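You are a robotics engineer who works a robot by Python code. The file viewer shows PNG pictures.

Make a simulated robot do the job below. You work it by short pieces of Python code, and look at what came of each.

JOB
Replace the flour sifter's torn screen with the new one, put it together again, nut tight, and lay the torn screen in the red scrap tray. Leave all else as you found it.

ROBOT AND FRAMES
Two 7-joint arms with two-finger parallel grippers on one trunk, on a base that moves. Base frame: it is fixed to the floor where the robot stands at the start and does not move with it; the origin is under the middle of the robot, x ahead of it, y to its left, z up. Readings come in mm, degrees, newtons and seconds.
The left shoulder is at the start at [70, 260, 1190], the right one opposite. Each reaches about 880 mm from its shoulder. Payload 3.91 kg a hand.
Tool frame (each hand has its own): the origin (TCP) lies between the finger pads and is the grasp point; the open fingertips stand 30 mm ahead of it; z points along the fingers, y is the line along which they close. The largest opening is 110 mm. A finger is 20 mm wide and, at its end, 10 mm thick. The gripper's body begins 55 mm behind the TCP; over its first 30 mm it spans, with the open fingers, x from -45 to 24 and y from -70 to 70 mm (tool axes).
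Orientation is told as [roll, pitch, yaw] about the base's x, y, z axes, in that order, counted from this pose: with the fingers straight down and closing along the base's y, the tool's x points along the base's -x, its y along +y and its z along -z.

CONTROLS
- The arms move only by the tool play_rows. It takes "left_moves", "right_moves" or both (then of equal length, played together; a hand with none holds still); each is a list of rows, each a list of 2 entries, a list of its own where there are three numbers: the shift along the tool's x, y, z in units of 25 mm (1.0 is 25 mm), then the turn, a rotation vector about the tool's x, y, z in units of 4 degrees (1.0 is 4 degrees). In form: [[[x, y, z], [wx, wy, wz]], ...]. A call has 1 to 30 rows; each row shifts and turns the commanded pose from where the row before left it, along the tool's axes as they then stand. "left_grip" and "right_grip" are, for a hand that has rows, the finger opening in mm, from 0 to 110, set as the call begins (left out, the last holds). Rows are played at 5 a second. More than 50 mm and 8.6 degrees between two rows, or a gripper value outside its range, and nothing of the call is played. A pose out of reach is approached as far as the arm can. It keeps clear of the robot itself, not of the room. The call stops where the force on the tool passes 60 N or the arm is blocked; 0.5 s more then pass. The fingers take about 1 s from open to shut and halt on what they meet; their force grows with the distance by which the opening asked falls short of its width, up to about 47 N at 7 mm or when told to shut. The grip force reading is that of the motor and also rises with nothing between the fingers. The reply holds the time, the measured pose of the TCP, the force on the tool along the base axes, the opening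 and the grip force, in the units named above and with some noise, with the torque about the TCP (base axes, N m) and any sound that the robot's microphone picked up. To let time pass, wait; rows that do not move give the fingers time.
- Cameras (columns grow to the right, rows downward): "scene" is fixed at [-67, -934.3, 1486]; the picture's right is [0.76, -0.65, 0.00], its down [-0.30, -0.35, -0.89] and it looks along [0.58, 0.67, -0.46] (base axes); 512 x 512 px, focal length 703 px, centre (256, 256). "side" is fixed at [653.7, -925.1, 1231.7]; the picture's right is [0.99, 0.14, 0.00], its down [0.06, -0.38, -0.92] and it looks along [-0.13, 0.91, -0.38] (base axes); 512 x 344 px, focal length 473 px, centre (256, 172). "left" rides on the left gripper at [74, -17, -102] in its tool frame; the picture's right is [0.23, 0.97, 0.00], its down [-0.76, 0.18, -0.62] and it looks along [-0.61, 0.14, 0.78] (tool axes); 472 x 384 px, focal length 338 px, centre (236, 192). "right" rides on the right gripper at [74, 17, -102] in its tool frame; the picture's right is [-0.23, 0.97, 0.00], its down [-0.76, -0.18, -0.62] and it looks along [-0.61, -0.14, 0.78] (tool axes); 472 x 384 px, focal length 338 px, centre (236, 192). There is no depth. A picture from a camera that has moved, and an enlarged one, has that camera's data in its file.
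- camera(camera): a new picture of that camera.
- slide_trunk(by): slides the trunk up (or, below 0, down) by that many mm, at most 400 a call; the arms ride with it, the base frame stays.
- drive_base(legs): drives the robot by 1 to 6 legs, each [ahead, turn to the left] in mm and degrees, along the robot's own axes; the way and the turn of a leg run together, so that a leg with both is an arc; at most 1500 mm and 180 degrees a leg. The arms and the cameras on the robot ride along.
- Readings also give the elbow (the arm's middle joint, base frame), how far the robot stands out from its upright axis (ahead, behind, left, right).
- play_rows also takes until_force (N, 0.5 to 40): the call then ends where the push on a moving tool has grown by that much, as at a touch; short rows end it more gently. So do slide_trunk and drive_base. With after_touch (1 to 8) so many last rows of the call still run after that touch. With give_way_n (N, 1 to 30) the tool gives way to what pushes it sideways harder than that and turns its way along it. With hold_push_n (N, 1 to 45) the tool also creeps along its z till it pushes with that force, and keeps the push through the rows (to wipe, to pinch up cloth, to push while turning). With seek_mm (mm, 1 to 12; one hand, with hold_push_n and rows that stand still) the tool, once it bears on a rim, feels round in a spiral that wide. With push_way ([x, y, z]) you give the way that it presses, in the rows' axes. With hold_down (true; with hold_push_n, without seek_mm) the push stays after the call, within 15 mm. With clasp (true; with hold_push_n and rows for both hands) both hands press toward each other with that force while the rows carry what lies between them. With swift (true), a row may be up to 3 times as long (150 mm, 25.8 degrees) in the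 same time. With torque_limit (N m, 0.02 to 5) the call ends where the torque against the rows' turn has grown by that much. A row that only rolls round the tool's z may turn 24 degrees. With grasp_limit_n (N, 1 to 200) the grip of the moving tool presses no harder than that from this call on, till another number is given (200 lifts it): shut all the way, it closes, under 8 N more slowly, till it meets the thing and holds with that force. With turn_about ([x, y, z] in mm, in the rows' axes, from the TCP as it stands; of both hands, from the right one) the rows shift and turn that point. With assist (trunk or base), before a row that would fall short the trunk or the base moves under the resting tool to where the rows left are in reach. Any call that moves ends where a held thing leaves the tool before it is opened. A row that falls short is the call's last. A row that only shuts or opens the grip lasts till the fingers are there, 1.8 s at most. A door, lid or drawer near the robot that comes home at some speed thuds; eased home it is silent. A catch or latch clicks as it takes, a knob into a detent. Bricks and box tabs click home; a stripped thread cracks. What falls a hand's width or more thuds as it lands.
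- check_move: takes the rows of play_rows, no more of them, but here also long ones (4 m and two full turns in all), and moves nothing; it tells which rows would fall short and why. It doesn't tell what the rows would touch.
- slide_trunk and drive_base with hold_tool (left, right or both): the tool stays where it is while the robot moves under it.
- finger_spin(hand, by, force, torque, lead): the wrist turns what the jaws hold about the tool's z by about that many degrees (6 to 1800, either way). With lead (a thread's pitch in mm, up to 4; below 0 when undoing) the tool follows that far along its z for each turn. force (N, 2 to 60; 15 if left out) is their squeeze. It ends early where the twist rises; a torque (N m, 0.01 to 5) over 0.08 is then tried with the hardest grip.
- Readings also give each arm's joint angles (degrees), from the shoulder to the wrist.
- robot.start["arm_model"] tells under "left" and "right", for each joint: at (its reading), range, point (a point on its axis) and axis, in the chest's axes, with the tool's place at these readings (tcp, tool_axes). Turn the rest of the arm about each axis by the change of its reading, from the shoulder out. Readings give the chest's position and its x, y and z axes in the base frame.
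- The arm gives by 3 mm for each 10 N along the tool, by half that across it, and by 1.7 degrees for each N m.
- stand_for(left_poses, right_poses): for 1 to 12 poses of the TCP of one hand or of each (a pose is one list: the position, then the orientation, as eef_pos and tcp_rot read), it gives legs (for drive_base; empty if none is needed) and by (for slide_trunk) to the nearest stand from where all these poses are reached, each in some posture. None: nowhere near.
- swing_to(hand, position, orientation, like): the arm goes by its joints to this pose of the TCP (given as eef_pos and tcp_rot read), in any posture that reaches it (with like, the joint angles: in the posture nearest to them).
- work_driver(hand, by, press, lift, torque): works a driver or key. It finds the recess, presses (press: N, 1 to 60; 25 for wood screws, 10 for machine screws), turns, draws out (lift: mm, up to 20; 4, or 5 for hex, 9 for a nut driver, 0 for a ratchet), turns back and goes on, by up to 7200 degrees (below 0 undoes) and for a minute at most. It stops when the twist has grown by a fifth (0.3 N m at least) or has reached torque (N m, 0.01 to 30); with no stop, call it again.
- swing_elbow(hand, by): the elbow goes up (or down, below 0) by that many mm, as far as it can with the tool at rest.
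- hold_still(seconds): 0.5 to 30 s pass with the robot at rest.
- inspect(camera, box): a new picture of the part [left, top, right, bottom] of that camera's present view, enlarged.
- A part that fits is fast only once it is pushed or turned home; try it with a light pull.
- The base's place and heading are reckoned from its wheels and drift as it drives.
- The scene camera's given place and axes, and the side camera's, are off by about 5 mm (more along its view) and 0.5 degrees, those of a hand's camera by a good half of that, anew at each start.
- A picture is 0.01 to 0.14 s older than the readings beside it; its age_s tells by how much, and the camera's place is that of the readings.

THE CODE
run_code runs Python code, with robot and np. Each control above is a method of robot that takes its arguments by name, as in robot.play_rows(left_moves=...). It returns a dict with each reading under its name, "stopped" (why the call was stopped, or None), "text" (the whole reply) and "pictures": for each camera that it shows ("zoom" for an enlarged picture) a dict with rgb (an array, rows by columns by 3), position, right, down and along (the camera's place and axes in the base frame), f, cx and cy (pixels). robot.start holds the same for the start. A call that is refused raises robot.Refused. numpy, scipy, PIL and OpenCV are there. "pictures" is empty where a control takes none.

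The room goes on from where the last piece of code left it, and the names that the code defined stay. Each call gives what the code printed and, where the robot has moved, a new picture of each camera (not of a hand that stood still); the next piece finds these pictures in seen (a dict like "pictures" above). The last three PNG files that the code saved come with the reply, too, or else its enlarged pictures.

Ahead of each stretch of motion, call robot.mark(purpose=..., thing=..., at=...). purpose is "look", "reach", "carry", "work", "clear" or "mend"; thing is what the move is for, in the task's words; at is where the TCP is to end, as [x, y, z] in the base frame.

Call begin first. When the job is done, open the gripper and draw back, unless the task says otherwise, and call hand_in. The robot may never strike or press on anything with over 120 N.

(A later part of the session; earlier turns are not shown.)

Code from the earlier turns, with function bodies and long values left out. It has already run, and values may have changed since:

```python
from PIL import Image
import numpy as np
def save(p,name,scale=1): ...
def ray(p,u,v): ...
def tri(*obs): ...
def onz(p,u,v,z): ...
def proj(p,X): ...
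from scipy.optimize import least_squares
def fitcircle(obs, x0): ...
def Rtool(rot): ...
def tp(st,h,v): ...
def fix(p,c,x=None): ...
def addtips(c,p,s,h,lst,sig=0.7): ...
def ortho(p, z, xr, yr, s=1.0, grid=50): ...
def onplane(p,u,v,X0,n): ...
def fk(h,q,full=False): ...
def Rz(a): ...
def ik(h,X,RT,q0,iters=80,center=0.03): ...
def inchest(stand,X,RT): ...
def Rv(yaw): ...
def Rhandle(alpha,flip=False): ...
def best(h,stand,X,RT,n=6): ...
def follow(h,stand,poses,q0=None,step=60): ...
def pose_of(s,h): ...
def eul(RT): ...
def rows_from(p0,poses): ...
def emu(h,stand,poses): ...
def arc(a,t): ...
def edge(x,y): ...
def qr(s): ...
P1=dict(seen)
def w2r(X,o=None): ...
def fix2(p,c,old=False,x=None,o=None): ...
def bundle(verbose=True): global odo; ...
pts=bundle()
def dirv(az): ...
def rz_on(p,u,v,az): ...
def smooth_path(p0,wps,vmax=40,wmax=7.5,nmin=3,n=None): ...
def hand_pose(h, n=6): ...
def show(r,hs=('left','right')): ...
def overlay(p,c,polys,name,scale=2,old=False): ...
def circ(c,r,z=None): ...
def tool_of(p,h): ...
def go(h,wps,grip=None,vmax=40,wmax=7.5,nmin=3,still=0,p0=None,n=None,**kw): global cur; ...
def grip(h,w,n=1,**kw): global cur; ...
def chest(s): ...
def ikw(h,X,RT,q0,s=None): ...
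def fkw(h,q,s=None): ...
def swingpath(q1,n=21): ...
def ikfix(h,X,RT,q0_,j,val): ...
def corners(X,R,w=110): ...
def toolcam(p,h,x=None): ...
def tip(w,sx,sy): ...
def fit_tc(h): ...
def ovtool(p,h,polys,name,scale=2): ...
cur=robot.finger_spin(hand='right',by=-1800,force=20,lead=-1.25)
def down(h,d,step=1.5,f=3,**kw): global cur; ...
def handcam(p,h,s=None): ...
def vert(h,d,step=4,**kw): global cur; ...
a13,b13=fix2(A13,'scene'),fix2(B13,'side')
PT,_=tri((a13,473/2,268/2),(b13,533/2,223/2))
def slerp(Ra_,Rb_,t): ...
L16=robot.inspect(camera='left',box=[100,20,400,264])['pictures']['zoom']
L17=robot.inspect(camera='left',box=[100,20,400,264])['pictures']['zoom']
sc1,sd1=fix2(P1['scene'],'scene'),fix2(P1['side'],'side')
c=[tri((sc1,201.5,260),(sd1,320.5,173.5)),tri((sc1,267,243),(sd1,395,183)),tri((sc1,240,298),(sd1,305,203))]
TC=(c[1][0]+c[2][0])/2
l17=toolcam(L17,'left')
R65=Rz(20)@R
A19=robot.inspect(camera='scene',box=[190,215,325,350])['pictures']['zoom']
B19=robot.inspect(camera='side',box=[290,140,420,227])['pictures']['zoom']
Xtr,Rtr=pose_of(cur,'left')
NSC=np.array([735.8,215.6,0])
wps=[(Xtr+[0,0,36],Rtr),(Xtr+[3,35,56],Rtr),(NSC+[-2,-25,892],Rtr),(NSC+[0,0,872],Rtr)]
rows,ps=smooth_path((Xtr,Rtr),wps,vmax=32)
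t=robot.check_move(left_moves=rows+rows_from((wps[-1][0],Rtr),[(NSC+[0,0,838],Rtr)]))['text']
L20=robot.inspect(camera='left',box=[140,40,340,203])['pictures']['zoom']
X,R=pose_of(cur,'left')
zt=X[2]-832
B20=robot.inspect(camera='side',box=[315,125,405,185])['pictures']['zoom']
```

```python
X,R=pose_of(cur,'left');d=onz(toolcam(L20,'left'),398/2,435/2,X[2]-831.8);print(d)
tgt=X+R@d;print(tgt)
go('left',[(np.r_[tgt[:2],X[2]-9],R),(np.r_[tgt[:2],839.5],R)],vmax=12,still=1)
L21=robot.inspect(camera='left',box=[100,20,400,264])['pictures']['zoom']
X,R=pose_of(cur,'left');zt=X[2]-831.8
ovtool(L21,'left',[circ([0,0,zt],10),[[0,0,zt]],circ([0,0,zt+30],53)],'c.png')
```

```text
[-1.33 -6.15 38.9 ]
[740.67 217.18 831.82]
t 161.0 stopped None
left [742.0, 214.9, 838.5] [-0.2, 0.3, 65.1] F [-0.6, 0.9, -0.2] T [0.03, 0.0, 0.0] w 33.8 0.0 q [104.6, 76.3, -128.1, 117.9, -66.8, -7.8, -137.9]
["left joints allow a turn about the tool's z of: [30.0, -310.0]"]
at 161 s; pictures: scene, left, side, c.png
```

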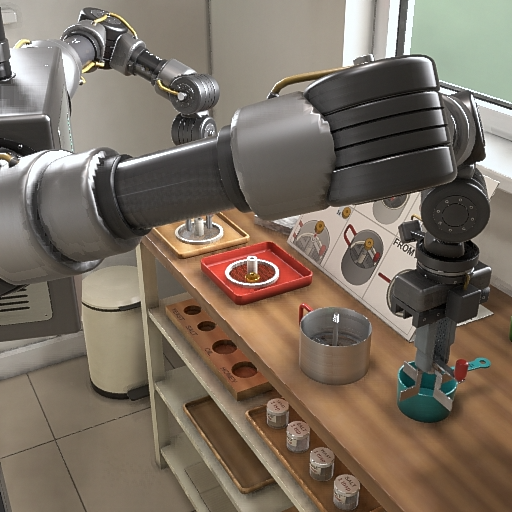

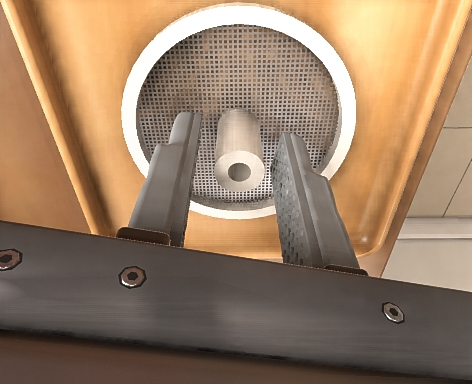

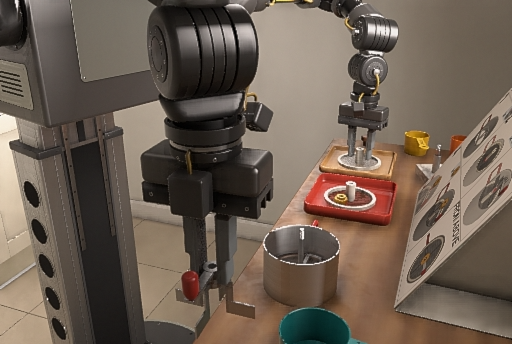

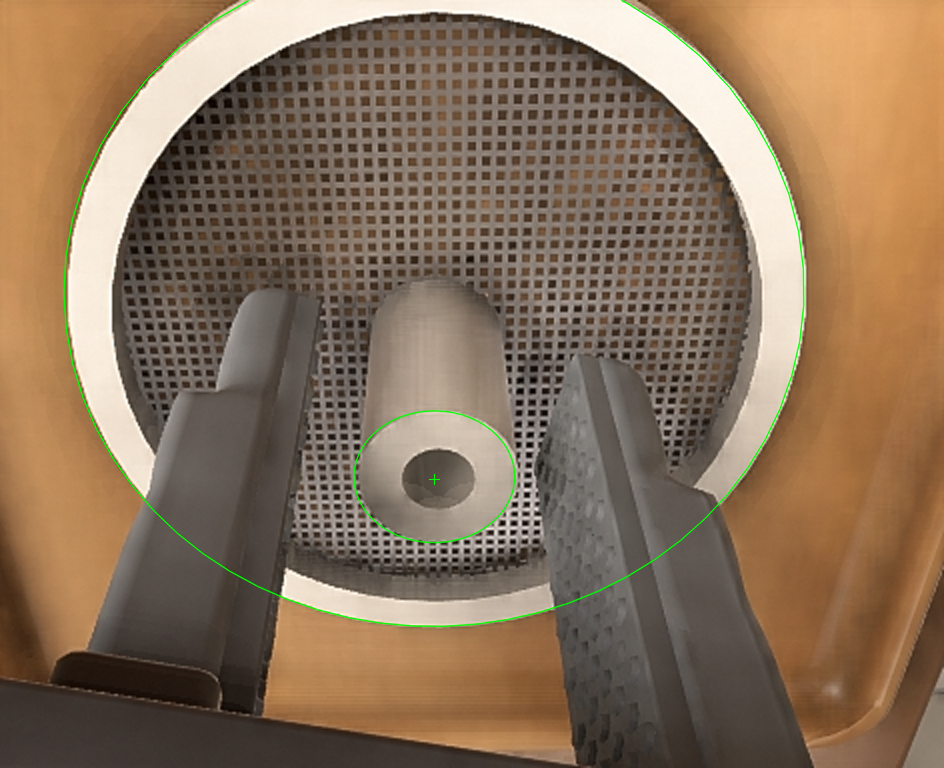

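```python
grip('left',0,grasp_limit_n=32)
X,R=pose_of(cur,'left');R45=Rz(-20)@R
robot.mark(purpose='carry',thing='new screen',at=[632.5,-305,858])
wps=[(X+[0,-3,40],R),([725,140,925],Rz(-3)@R),([655,-200,958],Rz(-17)@R),([632.7,-305,955],R45),([632.7,-305,941],R45)]
rows,ps=smooth_path((X,R),wps,vmax=38)
t=robot.check_move(left_moves=rows)['text'];print(t,len(rows))
if t.startswith('every') and 17<cur['left_grip_width']<22: go('left',wps,vmax=38,grip=0,still=2)
S22=cur
L22=robot.inspect(camera='left',box=[100,20,400,264])['pictures']['zoom']
B22=robot.inspect(camera='side',box=[245,185,360,262])['pictures']['zoom'];save(B22,'b.png',2)
A22=robot.inspect(camera='scene',box=[290,270,385,365])['pictures']['zoom'];save(A22,'a.png',2)
save(L22,'c.png',2)
```

```text
t 162.0 stopped None
left [742.4, 214.9, 838.3] [-0.2, 0.3, 65.1] F [-0.1, 1.1, -0.4] T [-0.04, -0.02, 0.01] w 19.3 28.4 q [104.5, 76.2, -128.1, 117.8, -66.7, -7.7, -138.0]
["left joints allow a turn about the tool's z of: [30.0, -310.0]"]
every row is in reach 20
t 166.7 stopped None
left [631.3, -305.1, 943.2] [-0.3, -0.2, 45.3] F [-0.1, 0.1, -0.6] T [0.02, 0.0, 0.05] w 19.3 28.7 q [105.2, -4.8, -110.9, 86.6, -68.8, 16.1, -104.9]
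["left joints allow a turn about the tool's z of: [80.0, -280.0]"]
at 167 s; pictures: scene, left, side, b.png, a.png, c.png
```

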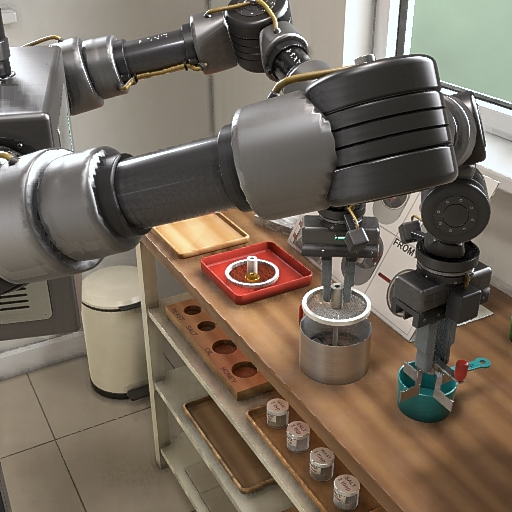

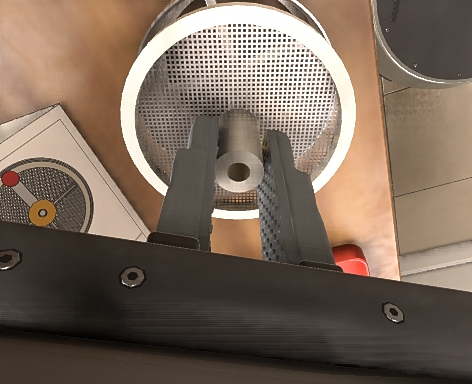

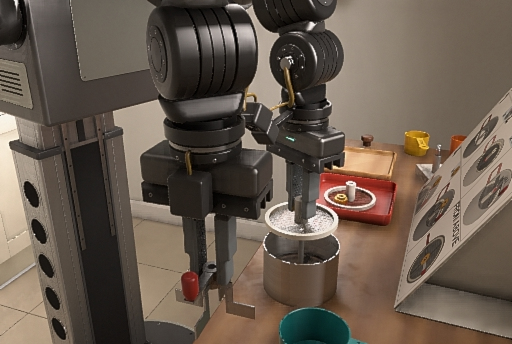

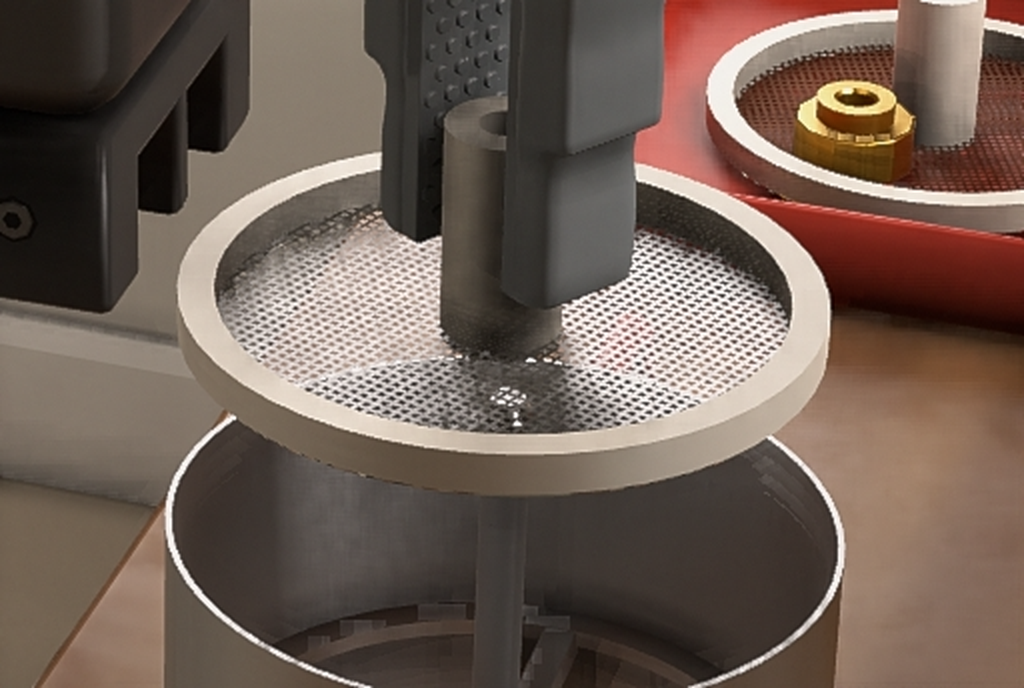

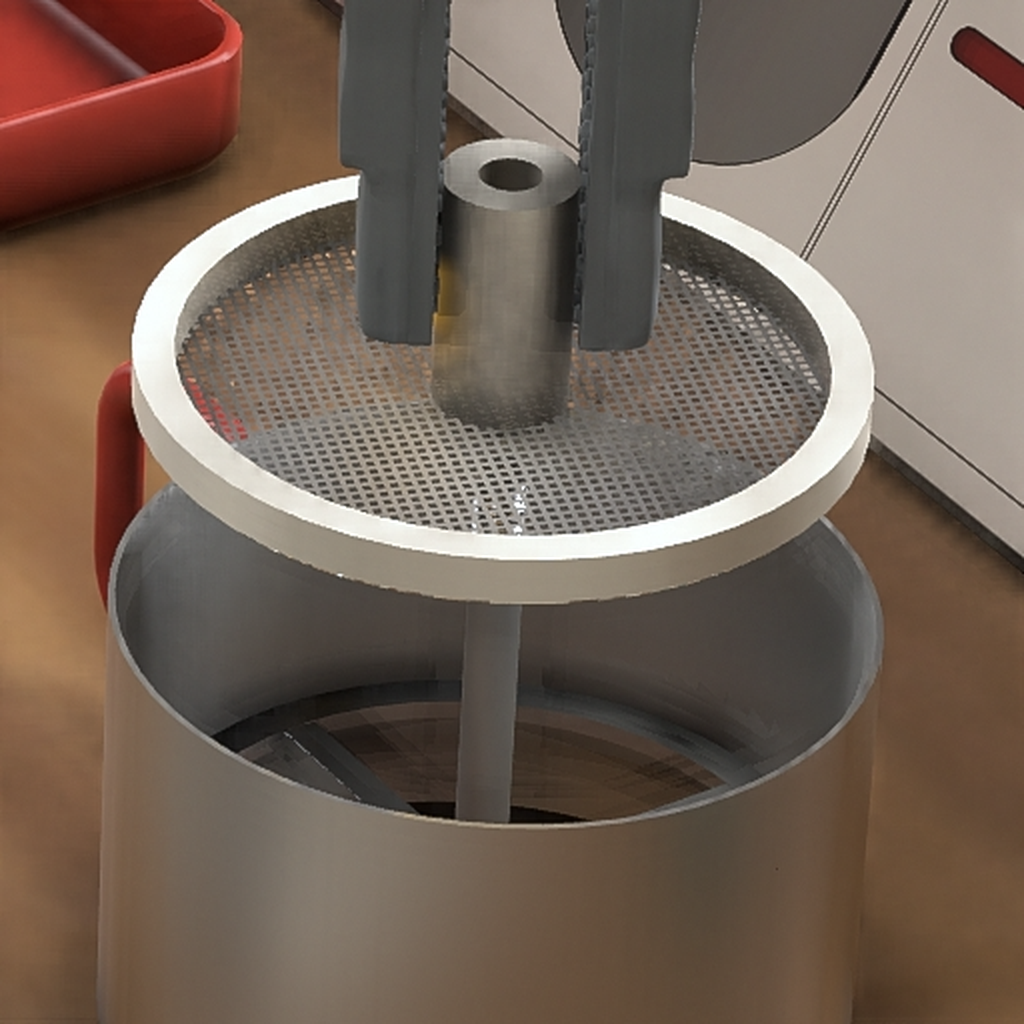

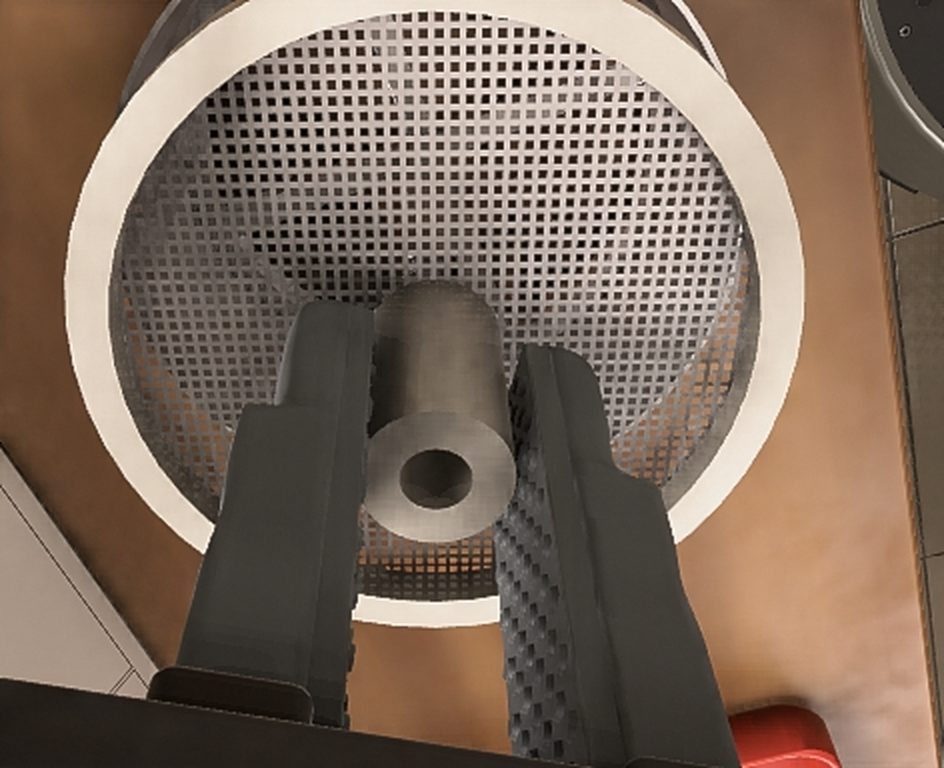

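```python
from scipy.ndimage import map_coordinates,gaussian_filter
def edgefit(views,x0,mode='edge',rng_=3.0,iters=4,fixz=False,fixr=False):
    # views: list of (calibrated picture, angle mask fn or None)
    x=np.array(x0,float);t=np.linspace(0,2*np.pi,180,endpoint=False)
    def cp(x,t): return np.c_[x[0]+x[3]*np.cos(t),x[1]+x[3]*np.sin(t),np.full(len(t),x[2])]
    for it in range(iters):
        data=[]
        for q,mask in views:
            g=gaussian_filter(np.asarray(q['rgb']).astype(float).mean(2),0.7)
            tt=t if mask is None else t[mask(np.degrees(t))]
            uv=proj(q,cp(x,tt));uv2=proj(q,cp(x,tt+0.001));tn=uv2-uv;tn/=np.linalg.norm(tn,axis=1)[:,None];nr=np.c_[tn[:,1],-tn[:,0]]
            s=np.arange(-rng_,rng_+.01,0.1);P=uv[:,None]+nr[:,None]*s[None,:,None]-0.5
            prof=map_coordinates(g,[P[...,1],P[...,0]],order=3,mode='nearest')
            sc_=np.abs(np.gradient(prof,axis=1))*10 if mode=='edge' else prof-np.maximum(prof[:,:1],prof[:,-1:])
            i=sc_.argmax(1);ok=(sc_.max(1)>4)&(i>1)&(i<len(s)-2)&(uv[:,0]>4)&(uv[:,1]>4)&(uv[:,0]<g.shape[1]-4)&(uv[:,1]<g.shape[0]-4)
            data.append((q,tt[ok],(uv+nr*s[i][:,None])[ok],nr[ok]))
        xs=x.copy()
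        def res(y): return np.concatenate([((proj(q,cp(y,tt))-e)*n).sum(1) for q,tt,e,n in data]+[[(y[2]-xs[2])*100*fixz,(y[3]-xs[3])*100*fixr]])
        r=least_squares(res,x,loss='cauchy',f_scale=0.4);x=r.x
    return x,np.median(np.abs(r.fun)),len(r.fun)
a22,b22=fix2(A22,'scene'),fix2(B22,'side')
x0,rs=fitcircle([(b22,[(u/2,v/2) for u,v in[(178,288),(830,313),(510,454),(300,170)]]),(a22,[(u/2,v/2) for u,v in[(132,345),(873,385),(500,558),(300,186)]])],[631,-305,906,53]);print(x0,rs)
ring=edgefit([(a22,None),(b22,None)],x0,rng_=2.5);print('ring',ring)
rim13=edgefit([(a13,None),(b13,None)],[631.7,-305.2,863,55.7],'ridge');print('rim before',rim13)
rim22=edgefit([(a22,None),(b22,None)],rim13[0],'ridge',fixz=True,fixr=True);print('rim now',rim22)
print('sleeve top',onz(a22,511/2,174/2,ring[0][2]+30))
overlay(A22,'scene',[circ(ring[0],ring[0][3]),circ(rim22[0],rim22[0][3]),[PT]],'a.png');overlay(B22,'side',[circ(ring[0],ring[0][3]),circ(rim22[0],rim22[0][3]),[PT]],'b.png')
```

```text
[ 630.47 -304.78  906.32   53.12] [-0.17 -0.42  0.46  0.04 -0.33 -0.15  0.03  0.54]
ring (array([ 630.43, -305.11,  906.24,   53.01]), np.float64(0.29583952531355406), 321)
rim before (array([ 631.61, -305.67,  862.66,   55.68]), np.float64(0.5012955089641092), 300)
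rim now (array([ 631.78, -305.  ,  862.67,   55.77]), np.float64(0.3013484177807301), 241)
sleeve top [ 630.63 -304.87  936.24]
at 167 s; pictures: a.png, b.png
```

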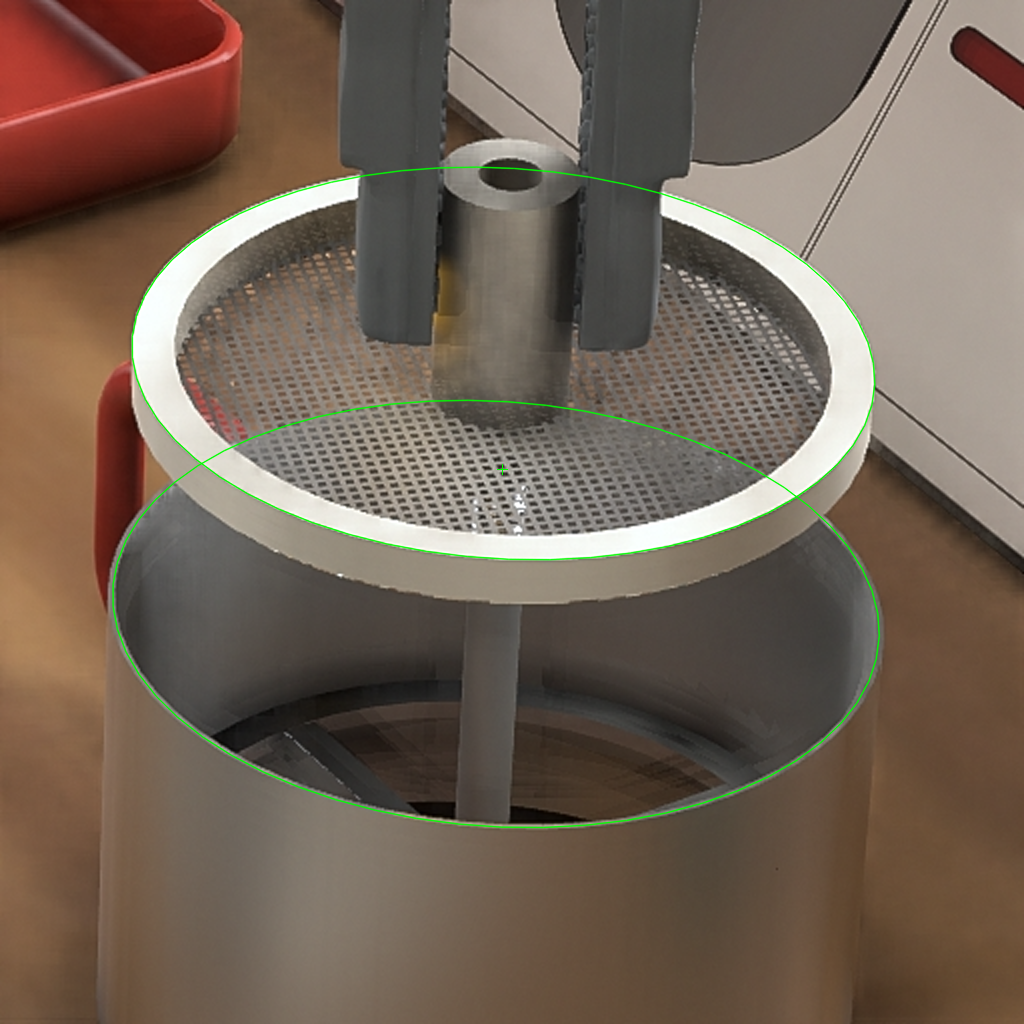

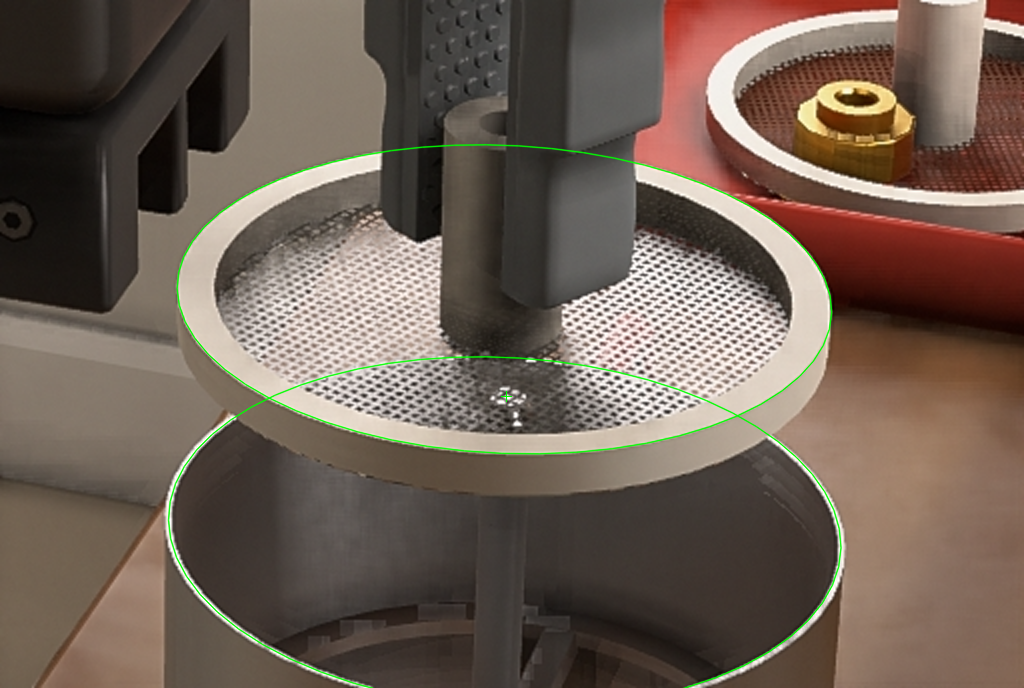

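```python
def shift(h,d,n=2,still=1,**kw):
    global cur
    X,R=pose_of(cur,h);v=list(map(float,R.T@np.array(d,float)/n/25))
    cur=robot.play_rows(**{h+'_moves':[[v,[0,0,0]]]*n+[[[0,0,0],[0,0,0]]]*still},**kw);show(cur,[h]);return cur
def two(boxa=[290,270,385,365],boxb=[245,185,360,262]):
    a=robot.inspect(camera='scene',box=boxa)['pictures']['zoom'];b=robot.inspect(camera='side',box=boxb)['pictures']['zoom'];return a,b
shift('left',[1.35,0.2,-9],3)
A23,B23=two();a23,b23=fix2(A23,'scene'),fix2(B23,'side')
g0=ring[0]+[1.35,0.2,-9,0]
r_=edgefit([(a23,None),(b23,None)],g0,rng_=7,iters=3,fixr=True);r_=edgefit([(a23,None),(b23,None)],r_[0],rng_=2.5,fixr=True);print(r_)
overlay(A23,'scene',[circ(r_[0],r_[0][3]),[PT]],'a.png');overlay(B23,'side',[circ(r_[0],r_[0][3]),[PT]],'b.png')
```

```text
t 167.5 stopped None
left [634.1, -304.5, 934.1] [-0.2, -0.1, 45.3] F [-0.2, 0.0, 0.1] T [0.01, 0.0, -0.03] w 19.3 28.4 q [104.2, -4.9, -111.5, 86.0, -68.3, 15.4, -105.3]
["left joints allow a turn about the tool's z of: [80.0, -280.0]"]
(array([ 632.22, -304.95,  896.7 ,   53.01]), np.float64(0.30037147040277656), 322)
at 168 s; pictures: scene, left, side, a.png, b.png
```

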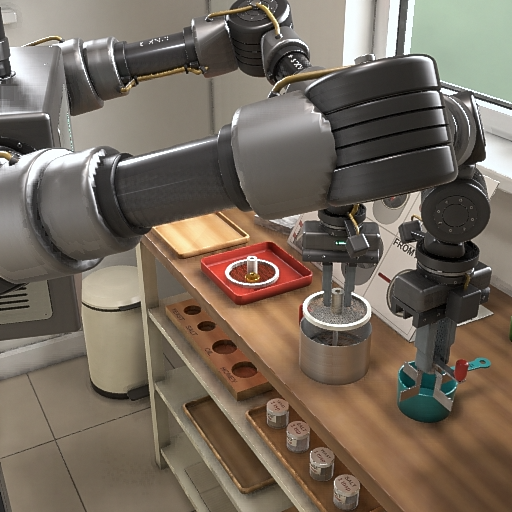

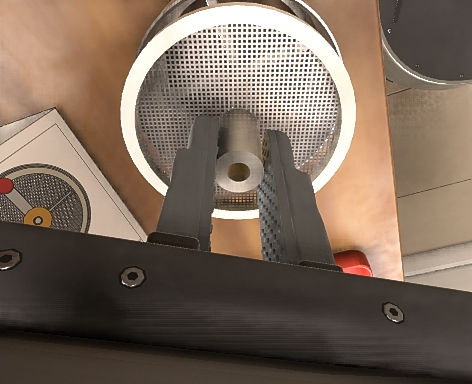

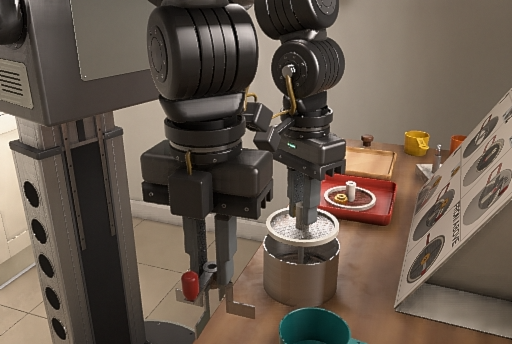

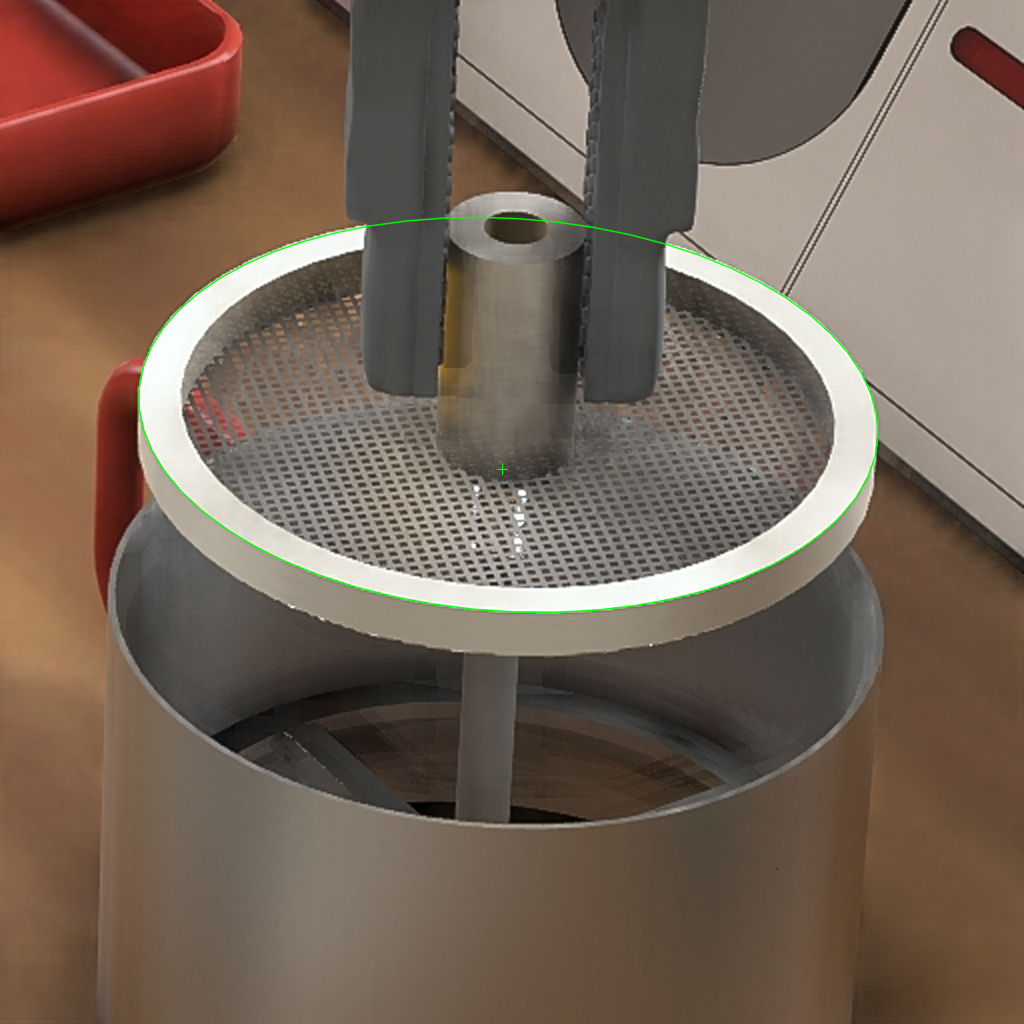

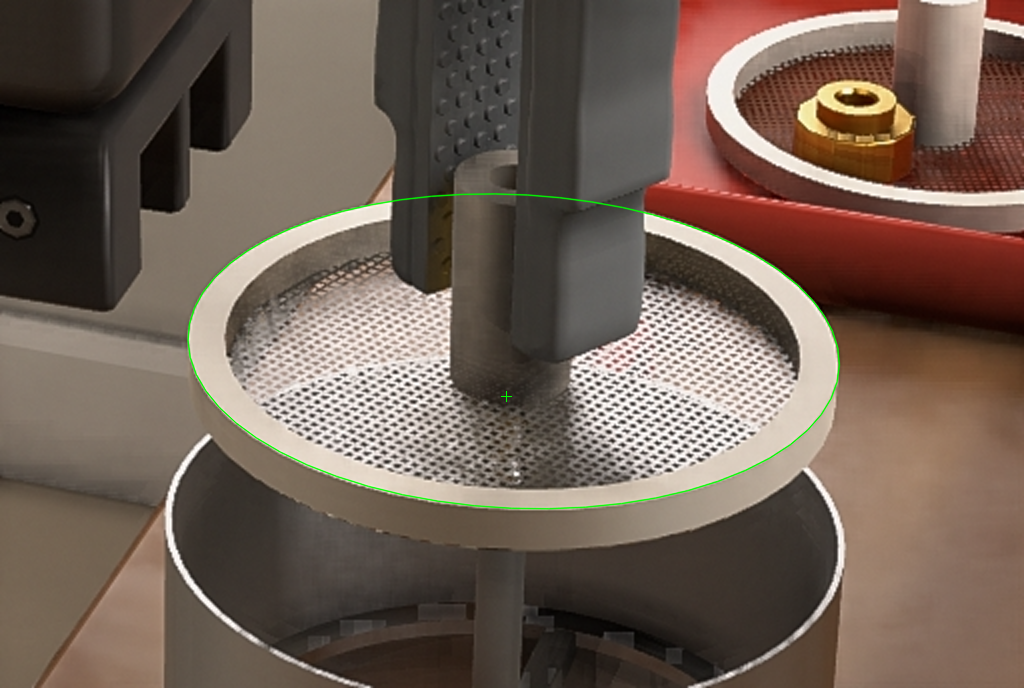

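```python
def downsteps(h,steps,f,lat=(0,0),**kw):
    global cur
    X,R=pose_of(cur,h);tot=sum(steps)
    rows=[[list(map(float,R.T@np.array([lat[0]*s/tot,lat[1]*s/tot,-s])/25)),[0,0,0]] for s in steps]
    cur=robot.play_rows(**{h+'_moves':rows},until_force=f,**kw);show(cur,[h]);return cur
downsteps('left',[2]*4+[3.9]*16+[1.5]*7,5,lat=(-0.5,0))
A24,B24=two([295,290,385,380],[255,210,345,270]);save(A24,'a.png',2);save(B24,'b.png',2)
L24=robot.inspect(camera='left',box=[100,20,400,264])['pictures']['zoom']
Image.fromarray(np.hstack([L16['rgb'],L24['rgb']]).astype(np.uint8)).resize((1416,576),Image.LANCZOS).save('c.png')
```

```text
t 173.2 stopped stopped in row 26 (left hand): the force on the tool changed by as much as was asked; the commanded pose now lies on the row's line, as far along as the tool got
left [634.5, -305.7, 858.4] [-0.1, 0.2, 45.4] F [-0.7, -0.8, 0.8] T [0.01, 0.03, -0.01] w 19.3 28.4 q [96.2, -6.3, -116.2, 81.9, -63.9, 9.7, -107.5]
["left joints allow a turn about the tool's z of: [80.0, -290.0]", "stopped in row 26 (left hand): the force on the tool changed by as much as was asked; the commanded pose now lies on the row's line, as far along as the tool got"]
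at 173 s; pictures: scene, left, side, a.png, b.png, c.png
```

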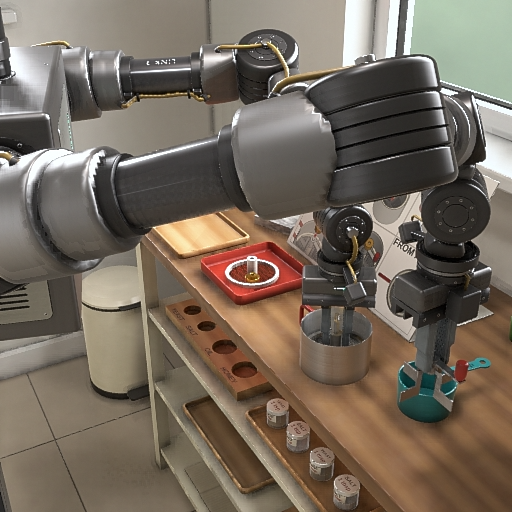

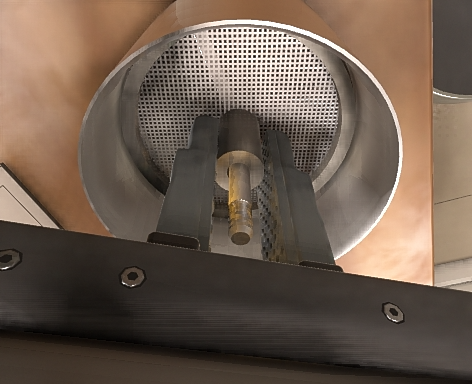

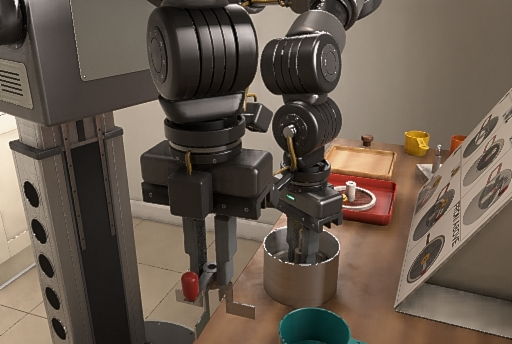

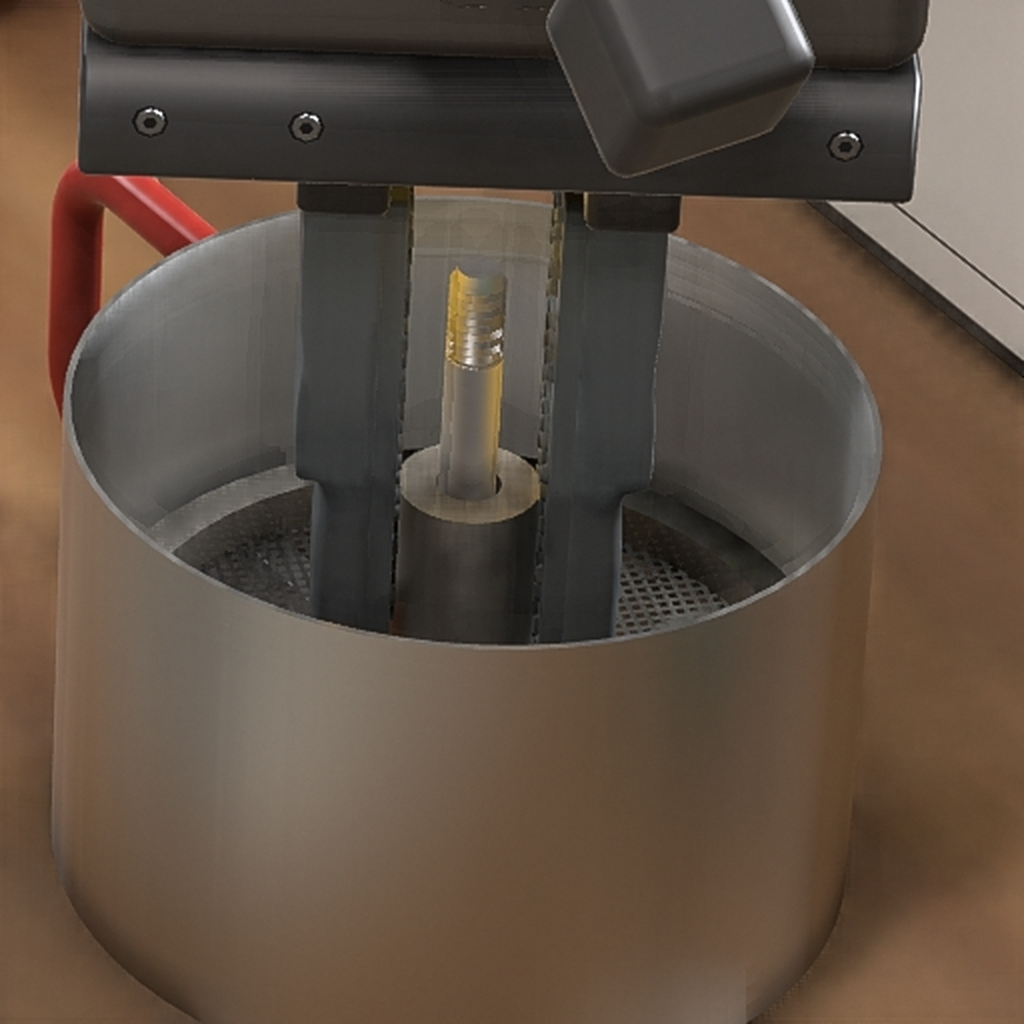

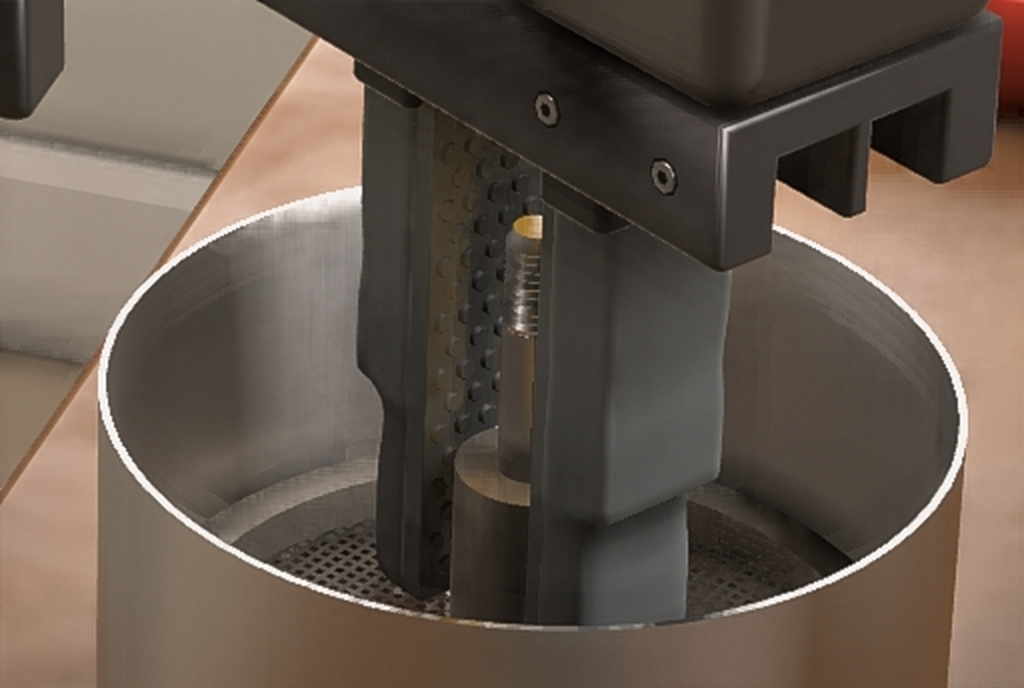

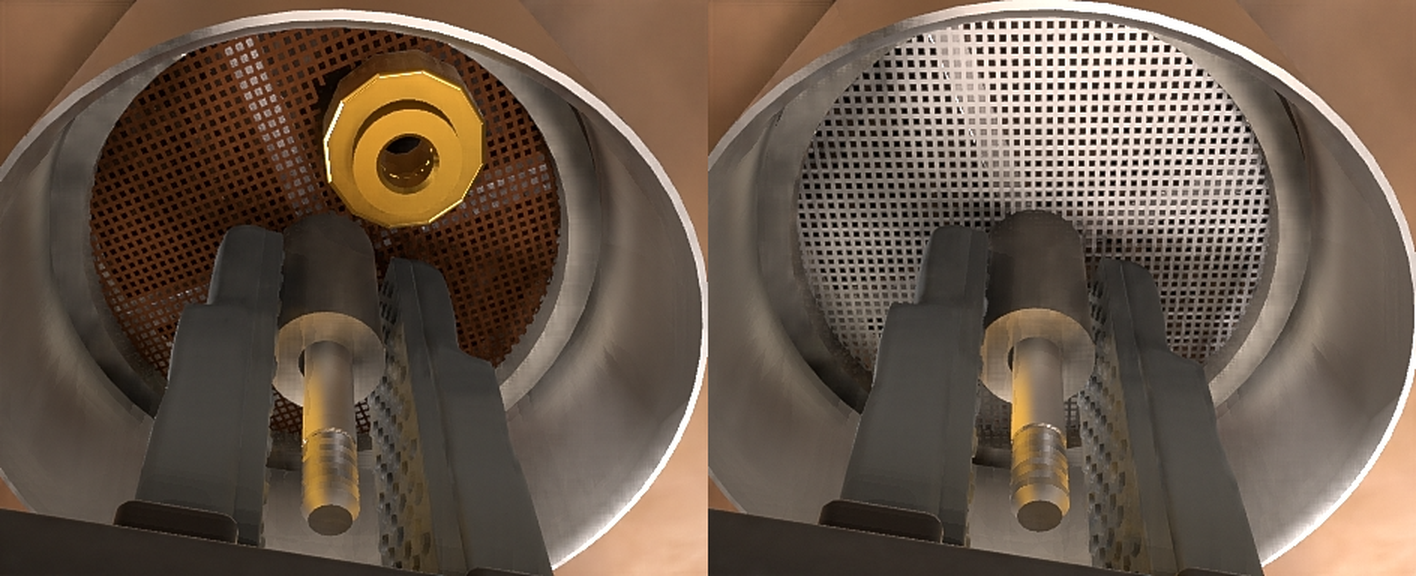

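```python
l17=toolcam(L17,'left')
save(L17,'c.png',2)
ntop=onz(l17,(1116-708)/1.5,161/1.5,27.5);print('nut in tool',ntop)
NUT=Xtr+Rtr@ntop;print('nut',NUT,'az',np.degrees(np.arctan2(*(NUT-Xtr)[[1,0]])),np.hypot(*(NUT-Xtr)[:2]))
a19,b19=fix2(A19,'scene'),fix2(B19,'side');print(tri((a19,236,224),(b19,201,217.5)),tri((a19,235,164),(b19,238,172)))
def Rax(zdir,xdir):
    z=np.array(zdir,float);z/=np.linalg.norm(z);x=np.array(xdir,float);x=x-z*(x@z);x/=np.linalg.norm(x);return np.array([x,np.cross(z,x),z]).T
def roll(R,a): return R@Rz(a)
c,Rc=chest(cur);stand=[c[0],c[1],np.degrees(np.arctan2(Rc[1,0],Rc[0,0])),c[2]]
qL=[99.8,40.5,-124.3,120.1,-61.7,-7.2,-114];qR=[104.1,1.4,-108.7,91.4,-71.0,13.6,-108.4]
for H in ([690,-60,990],[660,-130,1000],[620,-200,1010],[700,-20,990]):
  for az in (79,62,50):
    a=-dirv(az)
    for rl,rr in((0,90),(-90,0),(-45,-45),(0,-90)):
        RLh=roll(Rax(a,[0,0,1]),rl);RRh=roll(Rax(-a,[0,0,1]),rr)
        l=follow('left',stand,[(np.array(H)-25*a,RLh)],qL)[0];r=follow('right',stand,[(np.array(H)+24*a,RRh)],qR)[0]
        if (rl,rr) in((0,90),(-90,0)): print(H,az,rl,rr,'L',l[0],l[1],l[2],'R',r[0],r[1],r[2],round(abs(RLh[:,1]@RRh[:,1]),2))
```

```text
nut in tool [28.17  7.43 27.5 ]
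nut [696.13 -23.7  811.92] az -129.41643774481238 29.2474689131145
(array([691.32, -22.71, 813.34]), [0.4162223060201171, 0.4162223060202228]) (array([709.6 ,   0.11, 831.35]), [0.43413926609249004, 0.4341392660925257])
[690, -60, 990] 79 0 90 L 0.0 25 [  51.   76.  -86.  119.   10.   32. -119.] R 0.0 27 [ 56.   4. -69.  82. -33.  25. -41.] 0.0
[690, -60, 990] 79 -90 0 L 0.0 25 [ 41.  75. -73. 119.   6.  32. -29.] R 0.0 30 [  64.    7.  -86.   84.  -12.   28. -119.] 0.0
[690, -60, 990] 62 0 90 L 0.0 36 [  58.   70.  -85.  108.   -3.   52. -120.] R 0.0 31 [ 48.   8. -68.  97. -22.   1. -39.] 0.0
[690, -60, 990] 62 -90 0 L 0.0 36 [ 45.  69. -66. 108. -14.  52. -33.] R 0.0 33 [  59.   10.  -86.   98.   -4.    3. -121.] 0.0
[690, -60, 990] 50 0 90 L 0.0 45 [  64.   64.  -87.   99.  -14.   65. -125.] R 0.0 31 [ 43.   8. -70. 104. -12. -15. -44.] 0.0
[690, -60, 990] 50 -90 0 L 0.0 46 [ 52.  62. -66.  98. -34.  64. -44.] R 0.0 33 [  55.   10.  -87.  105.    4.  -14. -126.] 0.0
[660, -130, 1000] 79 0 90 L 0.0 20 [  52.   67.  -84.  124.    7.   18. -120.] R 0.0 38 [ 55.  15. -66.  91. -35.  28. -38.] 0.0
[660, -130, 1000] 79 -90 0 L 0.0 20 [ 44.  66. -72. 124.   2.  18. -30.] R 0.0 40 [  64.   17.  -84.   92.  -15.   30. -119.] 0.0
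[660, -130, 1000] 62 0 90 L 0.0 31 [  58.   63.  -83.  113.   -4.   40. -118.] R 0.0 39 [ 48.  18. -66. 105. -23.   4. -36.] 0.0
[660, -130, 1000] 62 -90 0 L 0.0 31 [ 48.  61. -67. 113. -14.  39. -31.] R 0.0 38 [  58.   21.  -82.  106.   -7.    6. -120.] 0.0
[660, -130, 1000] 50 0 90 L 0.0 40 [  63.   57.  -84.  104.  -13.   54. -121.] R 0.0 31 [ 43.  19. -67. 113. -14. -12. -39.] 0.0
[660, -130, 1000] 50 -90 0 L 0.0 40 [ 52.  55. -65. 104. -29.  53. -37.] R 0.0 31 [  54.   21.  -82.  113.   -0.  -12. -124.] 0.0
[620, -200, 1010] 79 0 90 L 0.0 16 [  52.   56.  -82.  128.    4.    3. -121.] R 0.0 45 [ 55.  26. -64.  99. -35.  32. -35.] 0.0
[620, -200, 1010] 79 -90 0 L 0.0 16 [ 45.  55. -72. 128.  -2.   3. -31.] R 0.0 44 [  64.   29.  -82.  100.  -16.   34. -118.] 0.0
[620, -200, 1010] 62 0 90 L 0.0 27 [  59.   53.  -82.  117.   -6.   27. -117.] R 0.0 31 [ 48.  30. -64. 113. -23.  10. -32.] 0.0
[620, -200, 1010] 62 -90 0 L 0.0 27 [ 50.  52. -68. 117. -15.  26. -29.] R 0.0 31 [  57.   33.  -79.  113.   -9.   10. -118.] 0.0
[620, -200, 1010] 50 0 90 L 0.0 36 [  63.   49.  -82.  108.  -12.   42. -118.] R 0.0 23 [ 44.  31. -65. 121. -14.  -7. -34.] 0.0
[620, -200, 1010] 50 -90 0 L 0.0 37 [ 54.  47. -66. 107. -26.  41. -33.] R 0.0 23 [  53.   34.  -79.  121.   -3.   -7. -122.] 0.0
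[700, -20, 990] 79 0 90 L 0.0 27 [  51.   80.  -88.  117.   13.   39. -118.] R 0.0 22 [ 56.  -1. -70.  78. -32.  23. -41.] 0.0
[700, -20, 990] 79 -90 0 L 0.0 27 [ 40.  80. -75. 117.   9.  39. -28.] R 0.0 24 [  64.    1.  -87.   80.  -11.   27. -119.] 0.0
[700, -20, 990] 62 0 90 L 0.0 38 [  58.   74.  -86.  106.   -2.   58. -120.] R 0.0 25 [ 48.   2. -70.  93. -20.  -1. -41.] 0.0
[700, -20, 990] 62 -90 0 L 0.0 38 [ 44.  73. -66. 106. -13.  58. -34.] R 0.0 27 [  59.    4.  -87.   94.   -3.    1. -121.] 0.0
[700, -20, 990] 50 0 90 L 0.0 44 [  66.   68.  -90.   98.  -15.   71. -128.] R 0.0 25 [ 43.   2. -72. 100. -10. -16. -45.] 0.0
[700, -20, 990] 50 -90 0 L 0.0 46 [ 53.  66. -67.  96. -37.  69. -49.] R 0.0 27 [  56.    4.  -90.  100.    7.  -16. -126.] 0.0
at 173 s; pictures: c.png
```

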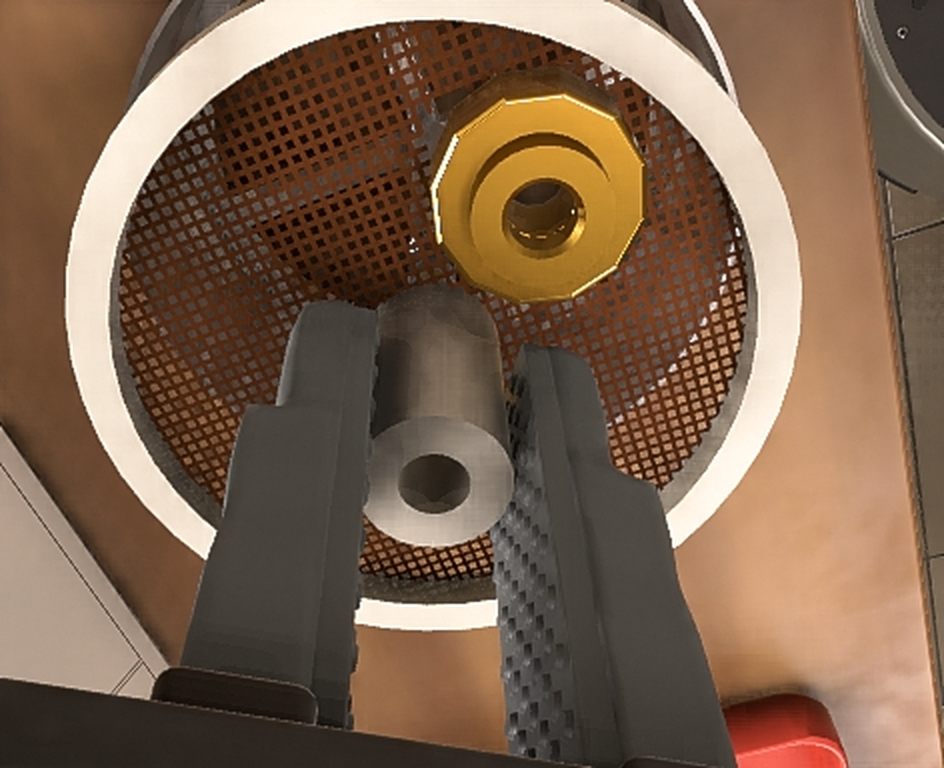

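```python
XL,RL_=pose_of(cur,'left');XR,RR_=pose_of(cur,'right')
robot.mark(purpose='clear',thing='new screen',at=[634,-305,925])
grip('left',35)
Rnut=Rz(50.6-45.4)@RL_
NT=np.array([697.7,-21.8,0])
rl,pl=smooth_path((XL,RL_),[(XL+[0,0,58],RL_),(XL+[10,45,76],RL_),(NT+[-4,-25,905],Rnut),(NT+[0,0,862],Rnut)],vmax=32)
rr,pr=smooth_path((XR,RR_),[([625,-330,982],RR_),([633,-305.3,965],RR_),([633,-305.3,938],RR_)],vmax=30)
Z=[[0,0,0],[0,0,0]]
rr=[Z]*7+rr+[Z];rl=rl+[Z]*(len(rr)-len(rl))
print(len(rl),len(rr));print(robot.check_move(left_moves=rl,right_moves=rr)['text'])
for i in range(len(pr)):
    j=min(i+7,len(pl)-1);print(pl[j][0],pr[i][0],np.linalg.norm(pl[j][0]-pr[i][0]).round(),'blade bottom',(pr[i][0][2]-77).round(),np.hypot(*(pr[i][0][:2]-[633,-305.3])).round(1))
```

```text
t 173.8 stopped None
left [634.9, -304.6, 857.0] [-0.1, 0.2, 44.9] F [-0.9, 0.1, -0.9] T [0.0, 0.02, 0.03] w 35.4 0.2 q [96.2, -6.2, -116.3, 81.9, -63.8, 9.7, -108.1]
["left joints allow a turn about the tool's z of: [80.0, -290.0]"]
20 20
every row is in reach
[ 672.91 -141.01  926.72] [ 559.06 -530.01  984.2 ] 409.0 blade bottom 907.0 236.6
[ 680.78 -107.65  921.62] [ 565.15 -511.74  984.19] 425.0 blade bottom 907.0 217.3
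[687.54 -77.62 915.18] [ 574.96 -482.21  984.13] 426.0 blade bottom 907.0 186.2
[692.66 -52.55 907.37] [ 584.37 -453.78  984.01] 423.0 blade bottom 907.0 156.2
[695.94 -33.62 889.15] [ 593.43 -426.34  983.81] 417.0 blade bottom 907.0 127.3
[697.33 -24.56 868.73] [ 602.17 -399.79  983.51] 404.0 blade bottom 907.0 99.4
[697.7 -21.8 862. ] [ 610.61 -374.04  983.09] 383.0 blade bottom 906.0 72.3
[697.7 -21.8 862. ] [ 618.8  -349.    982.53] 358.0 blade bottom 906.0 45.9
[697.7 -21.8 862. ] [ 627.01 -323.82  980.76] 332.0 blade bottom 904.0 19.5
[697.7 -21.8 862. ] [ 633.   -305.3   961.88] 307.0 blade bottom 885.0 0.0
[697.7 -21.8 862. ] [ 633.   -305.3   944.76] 302.0 blade bottom 868.0 0.0
[697.7 -21.8 862. ] [ 633.  -305.3  938. ] 301.0 blade bottom 861.0 0.0
at 174 s; pictures: scene, left, side
```

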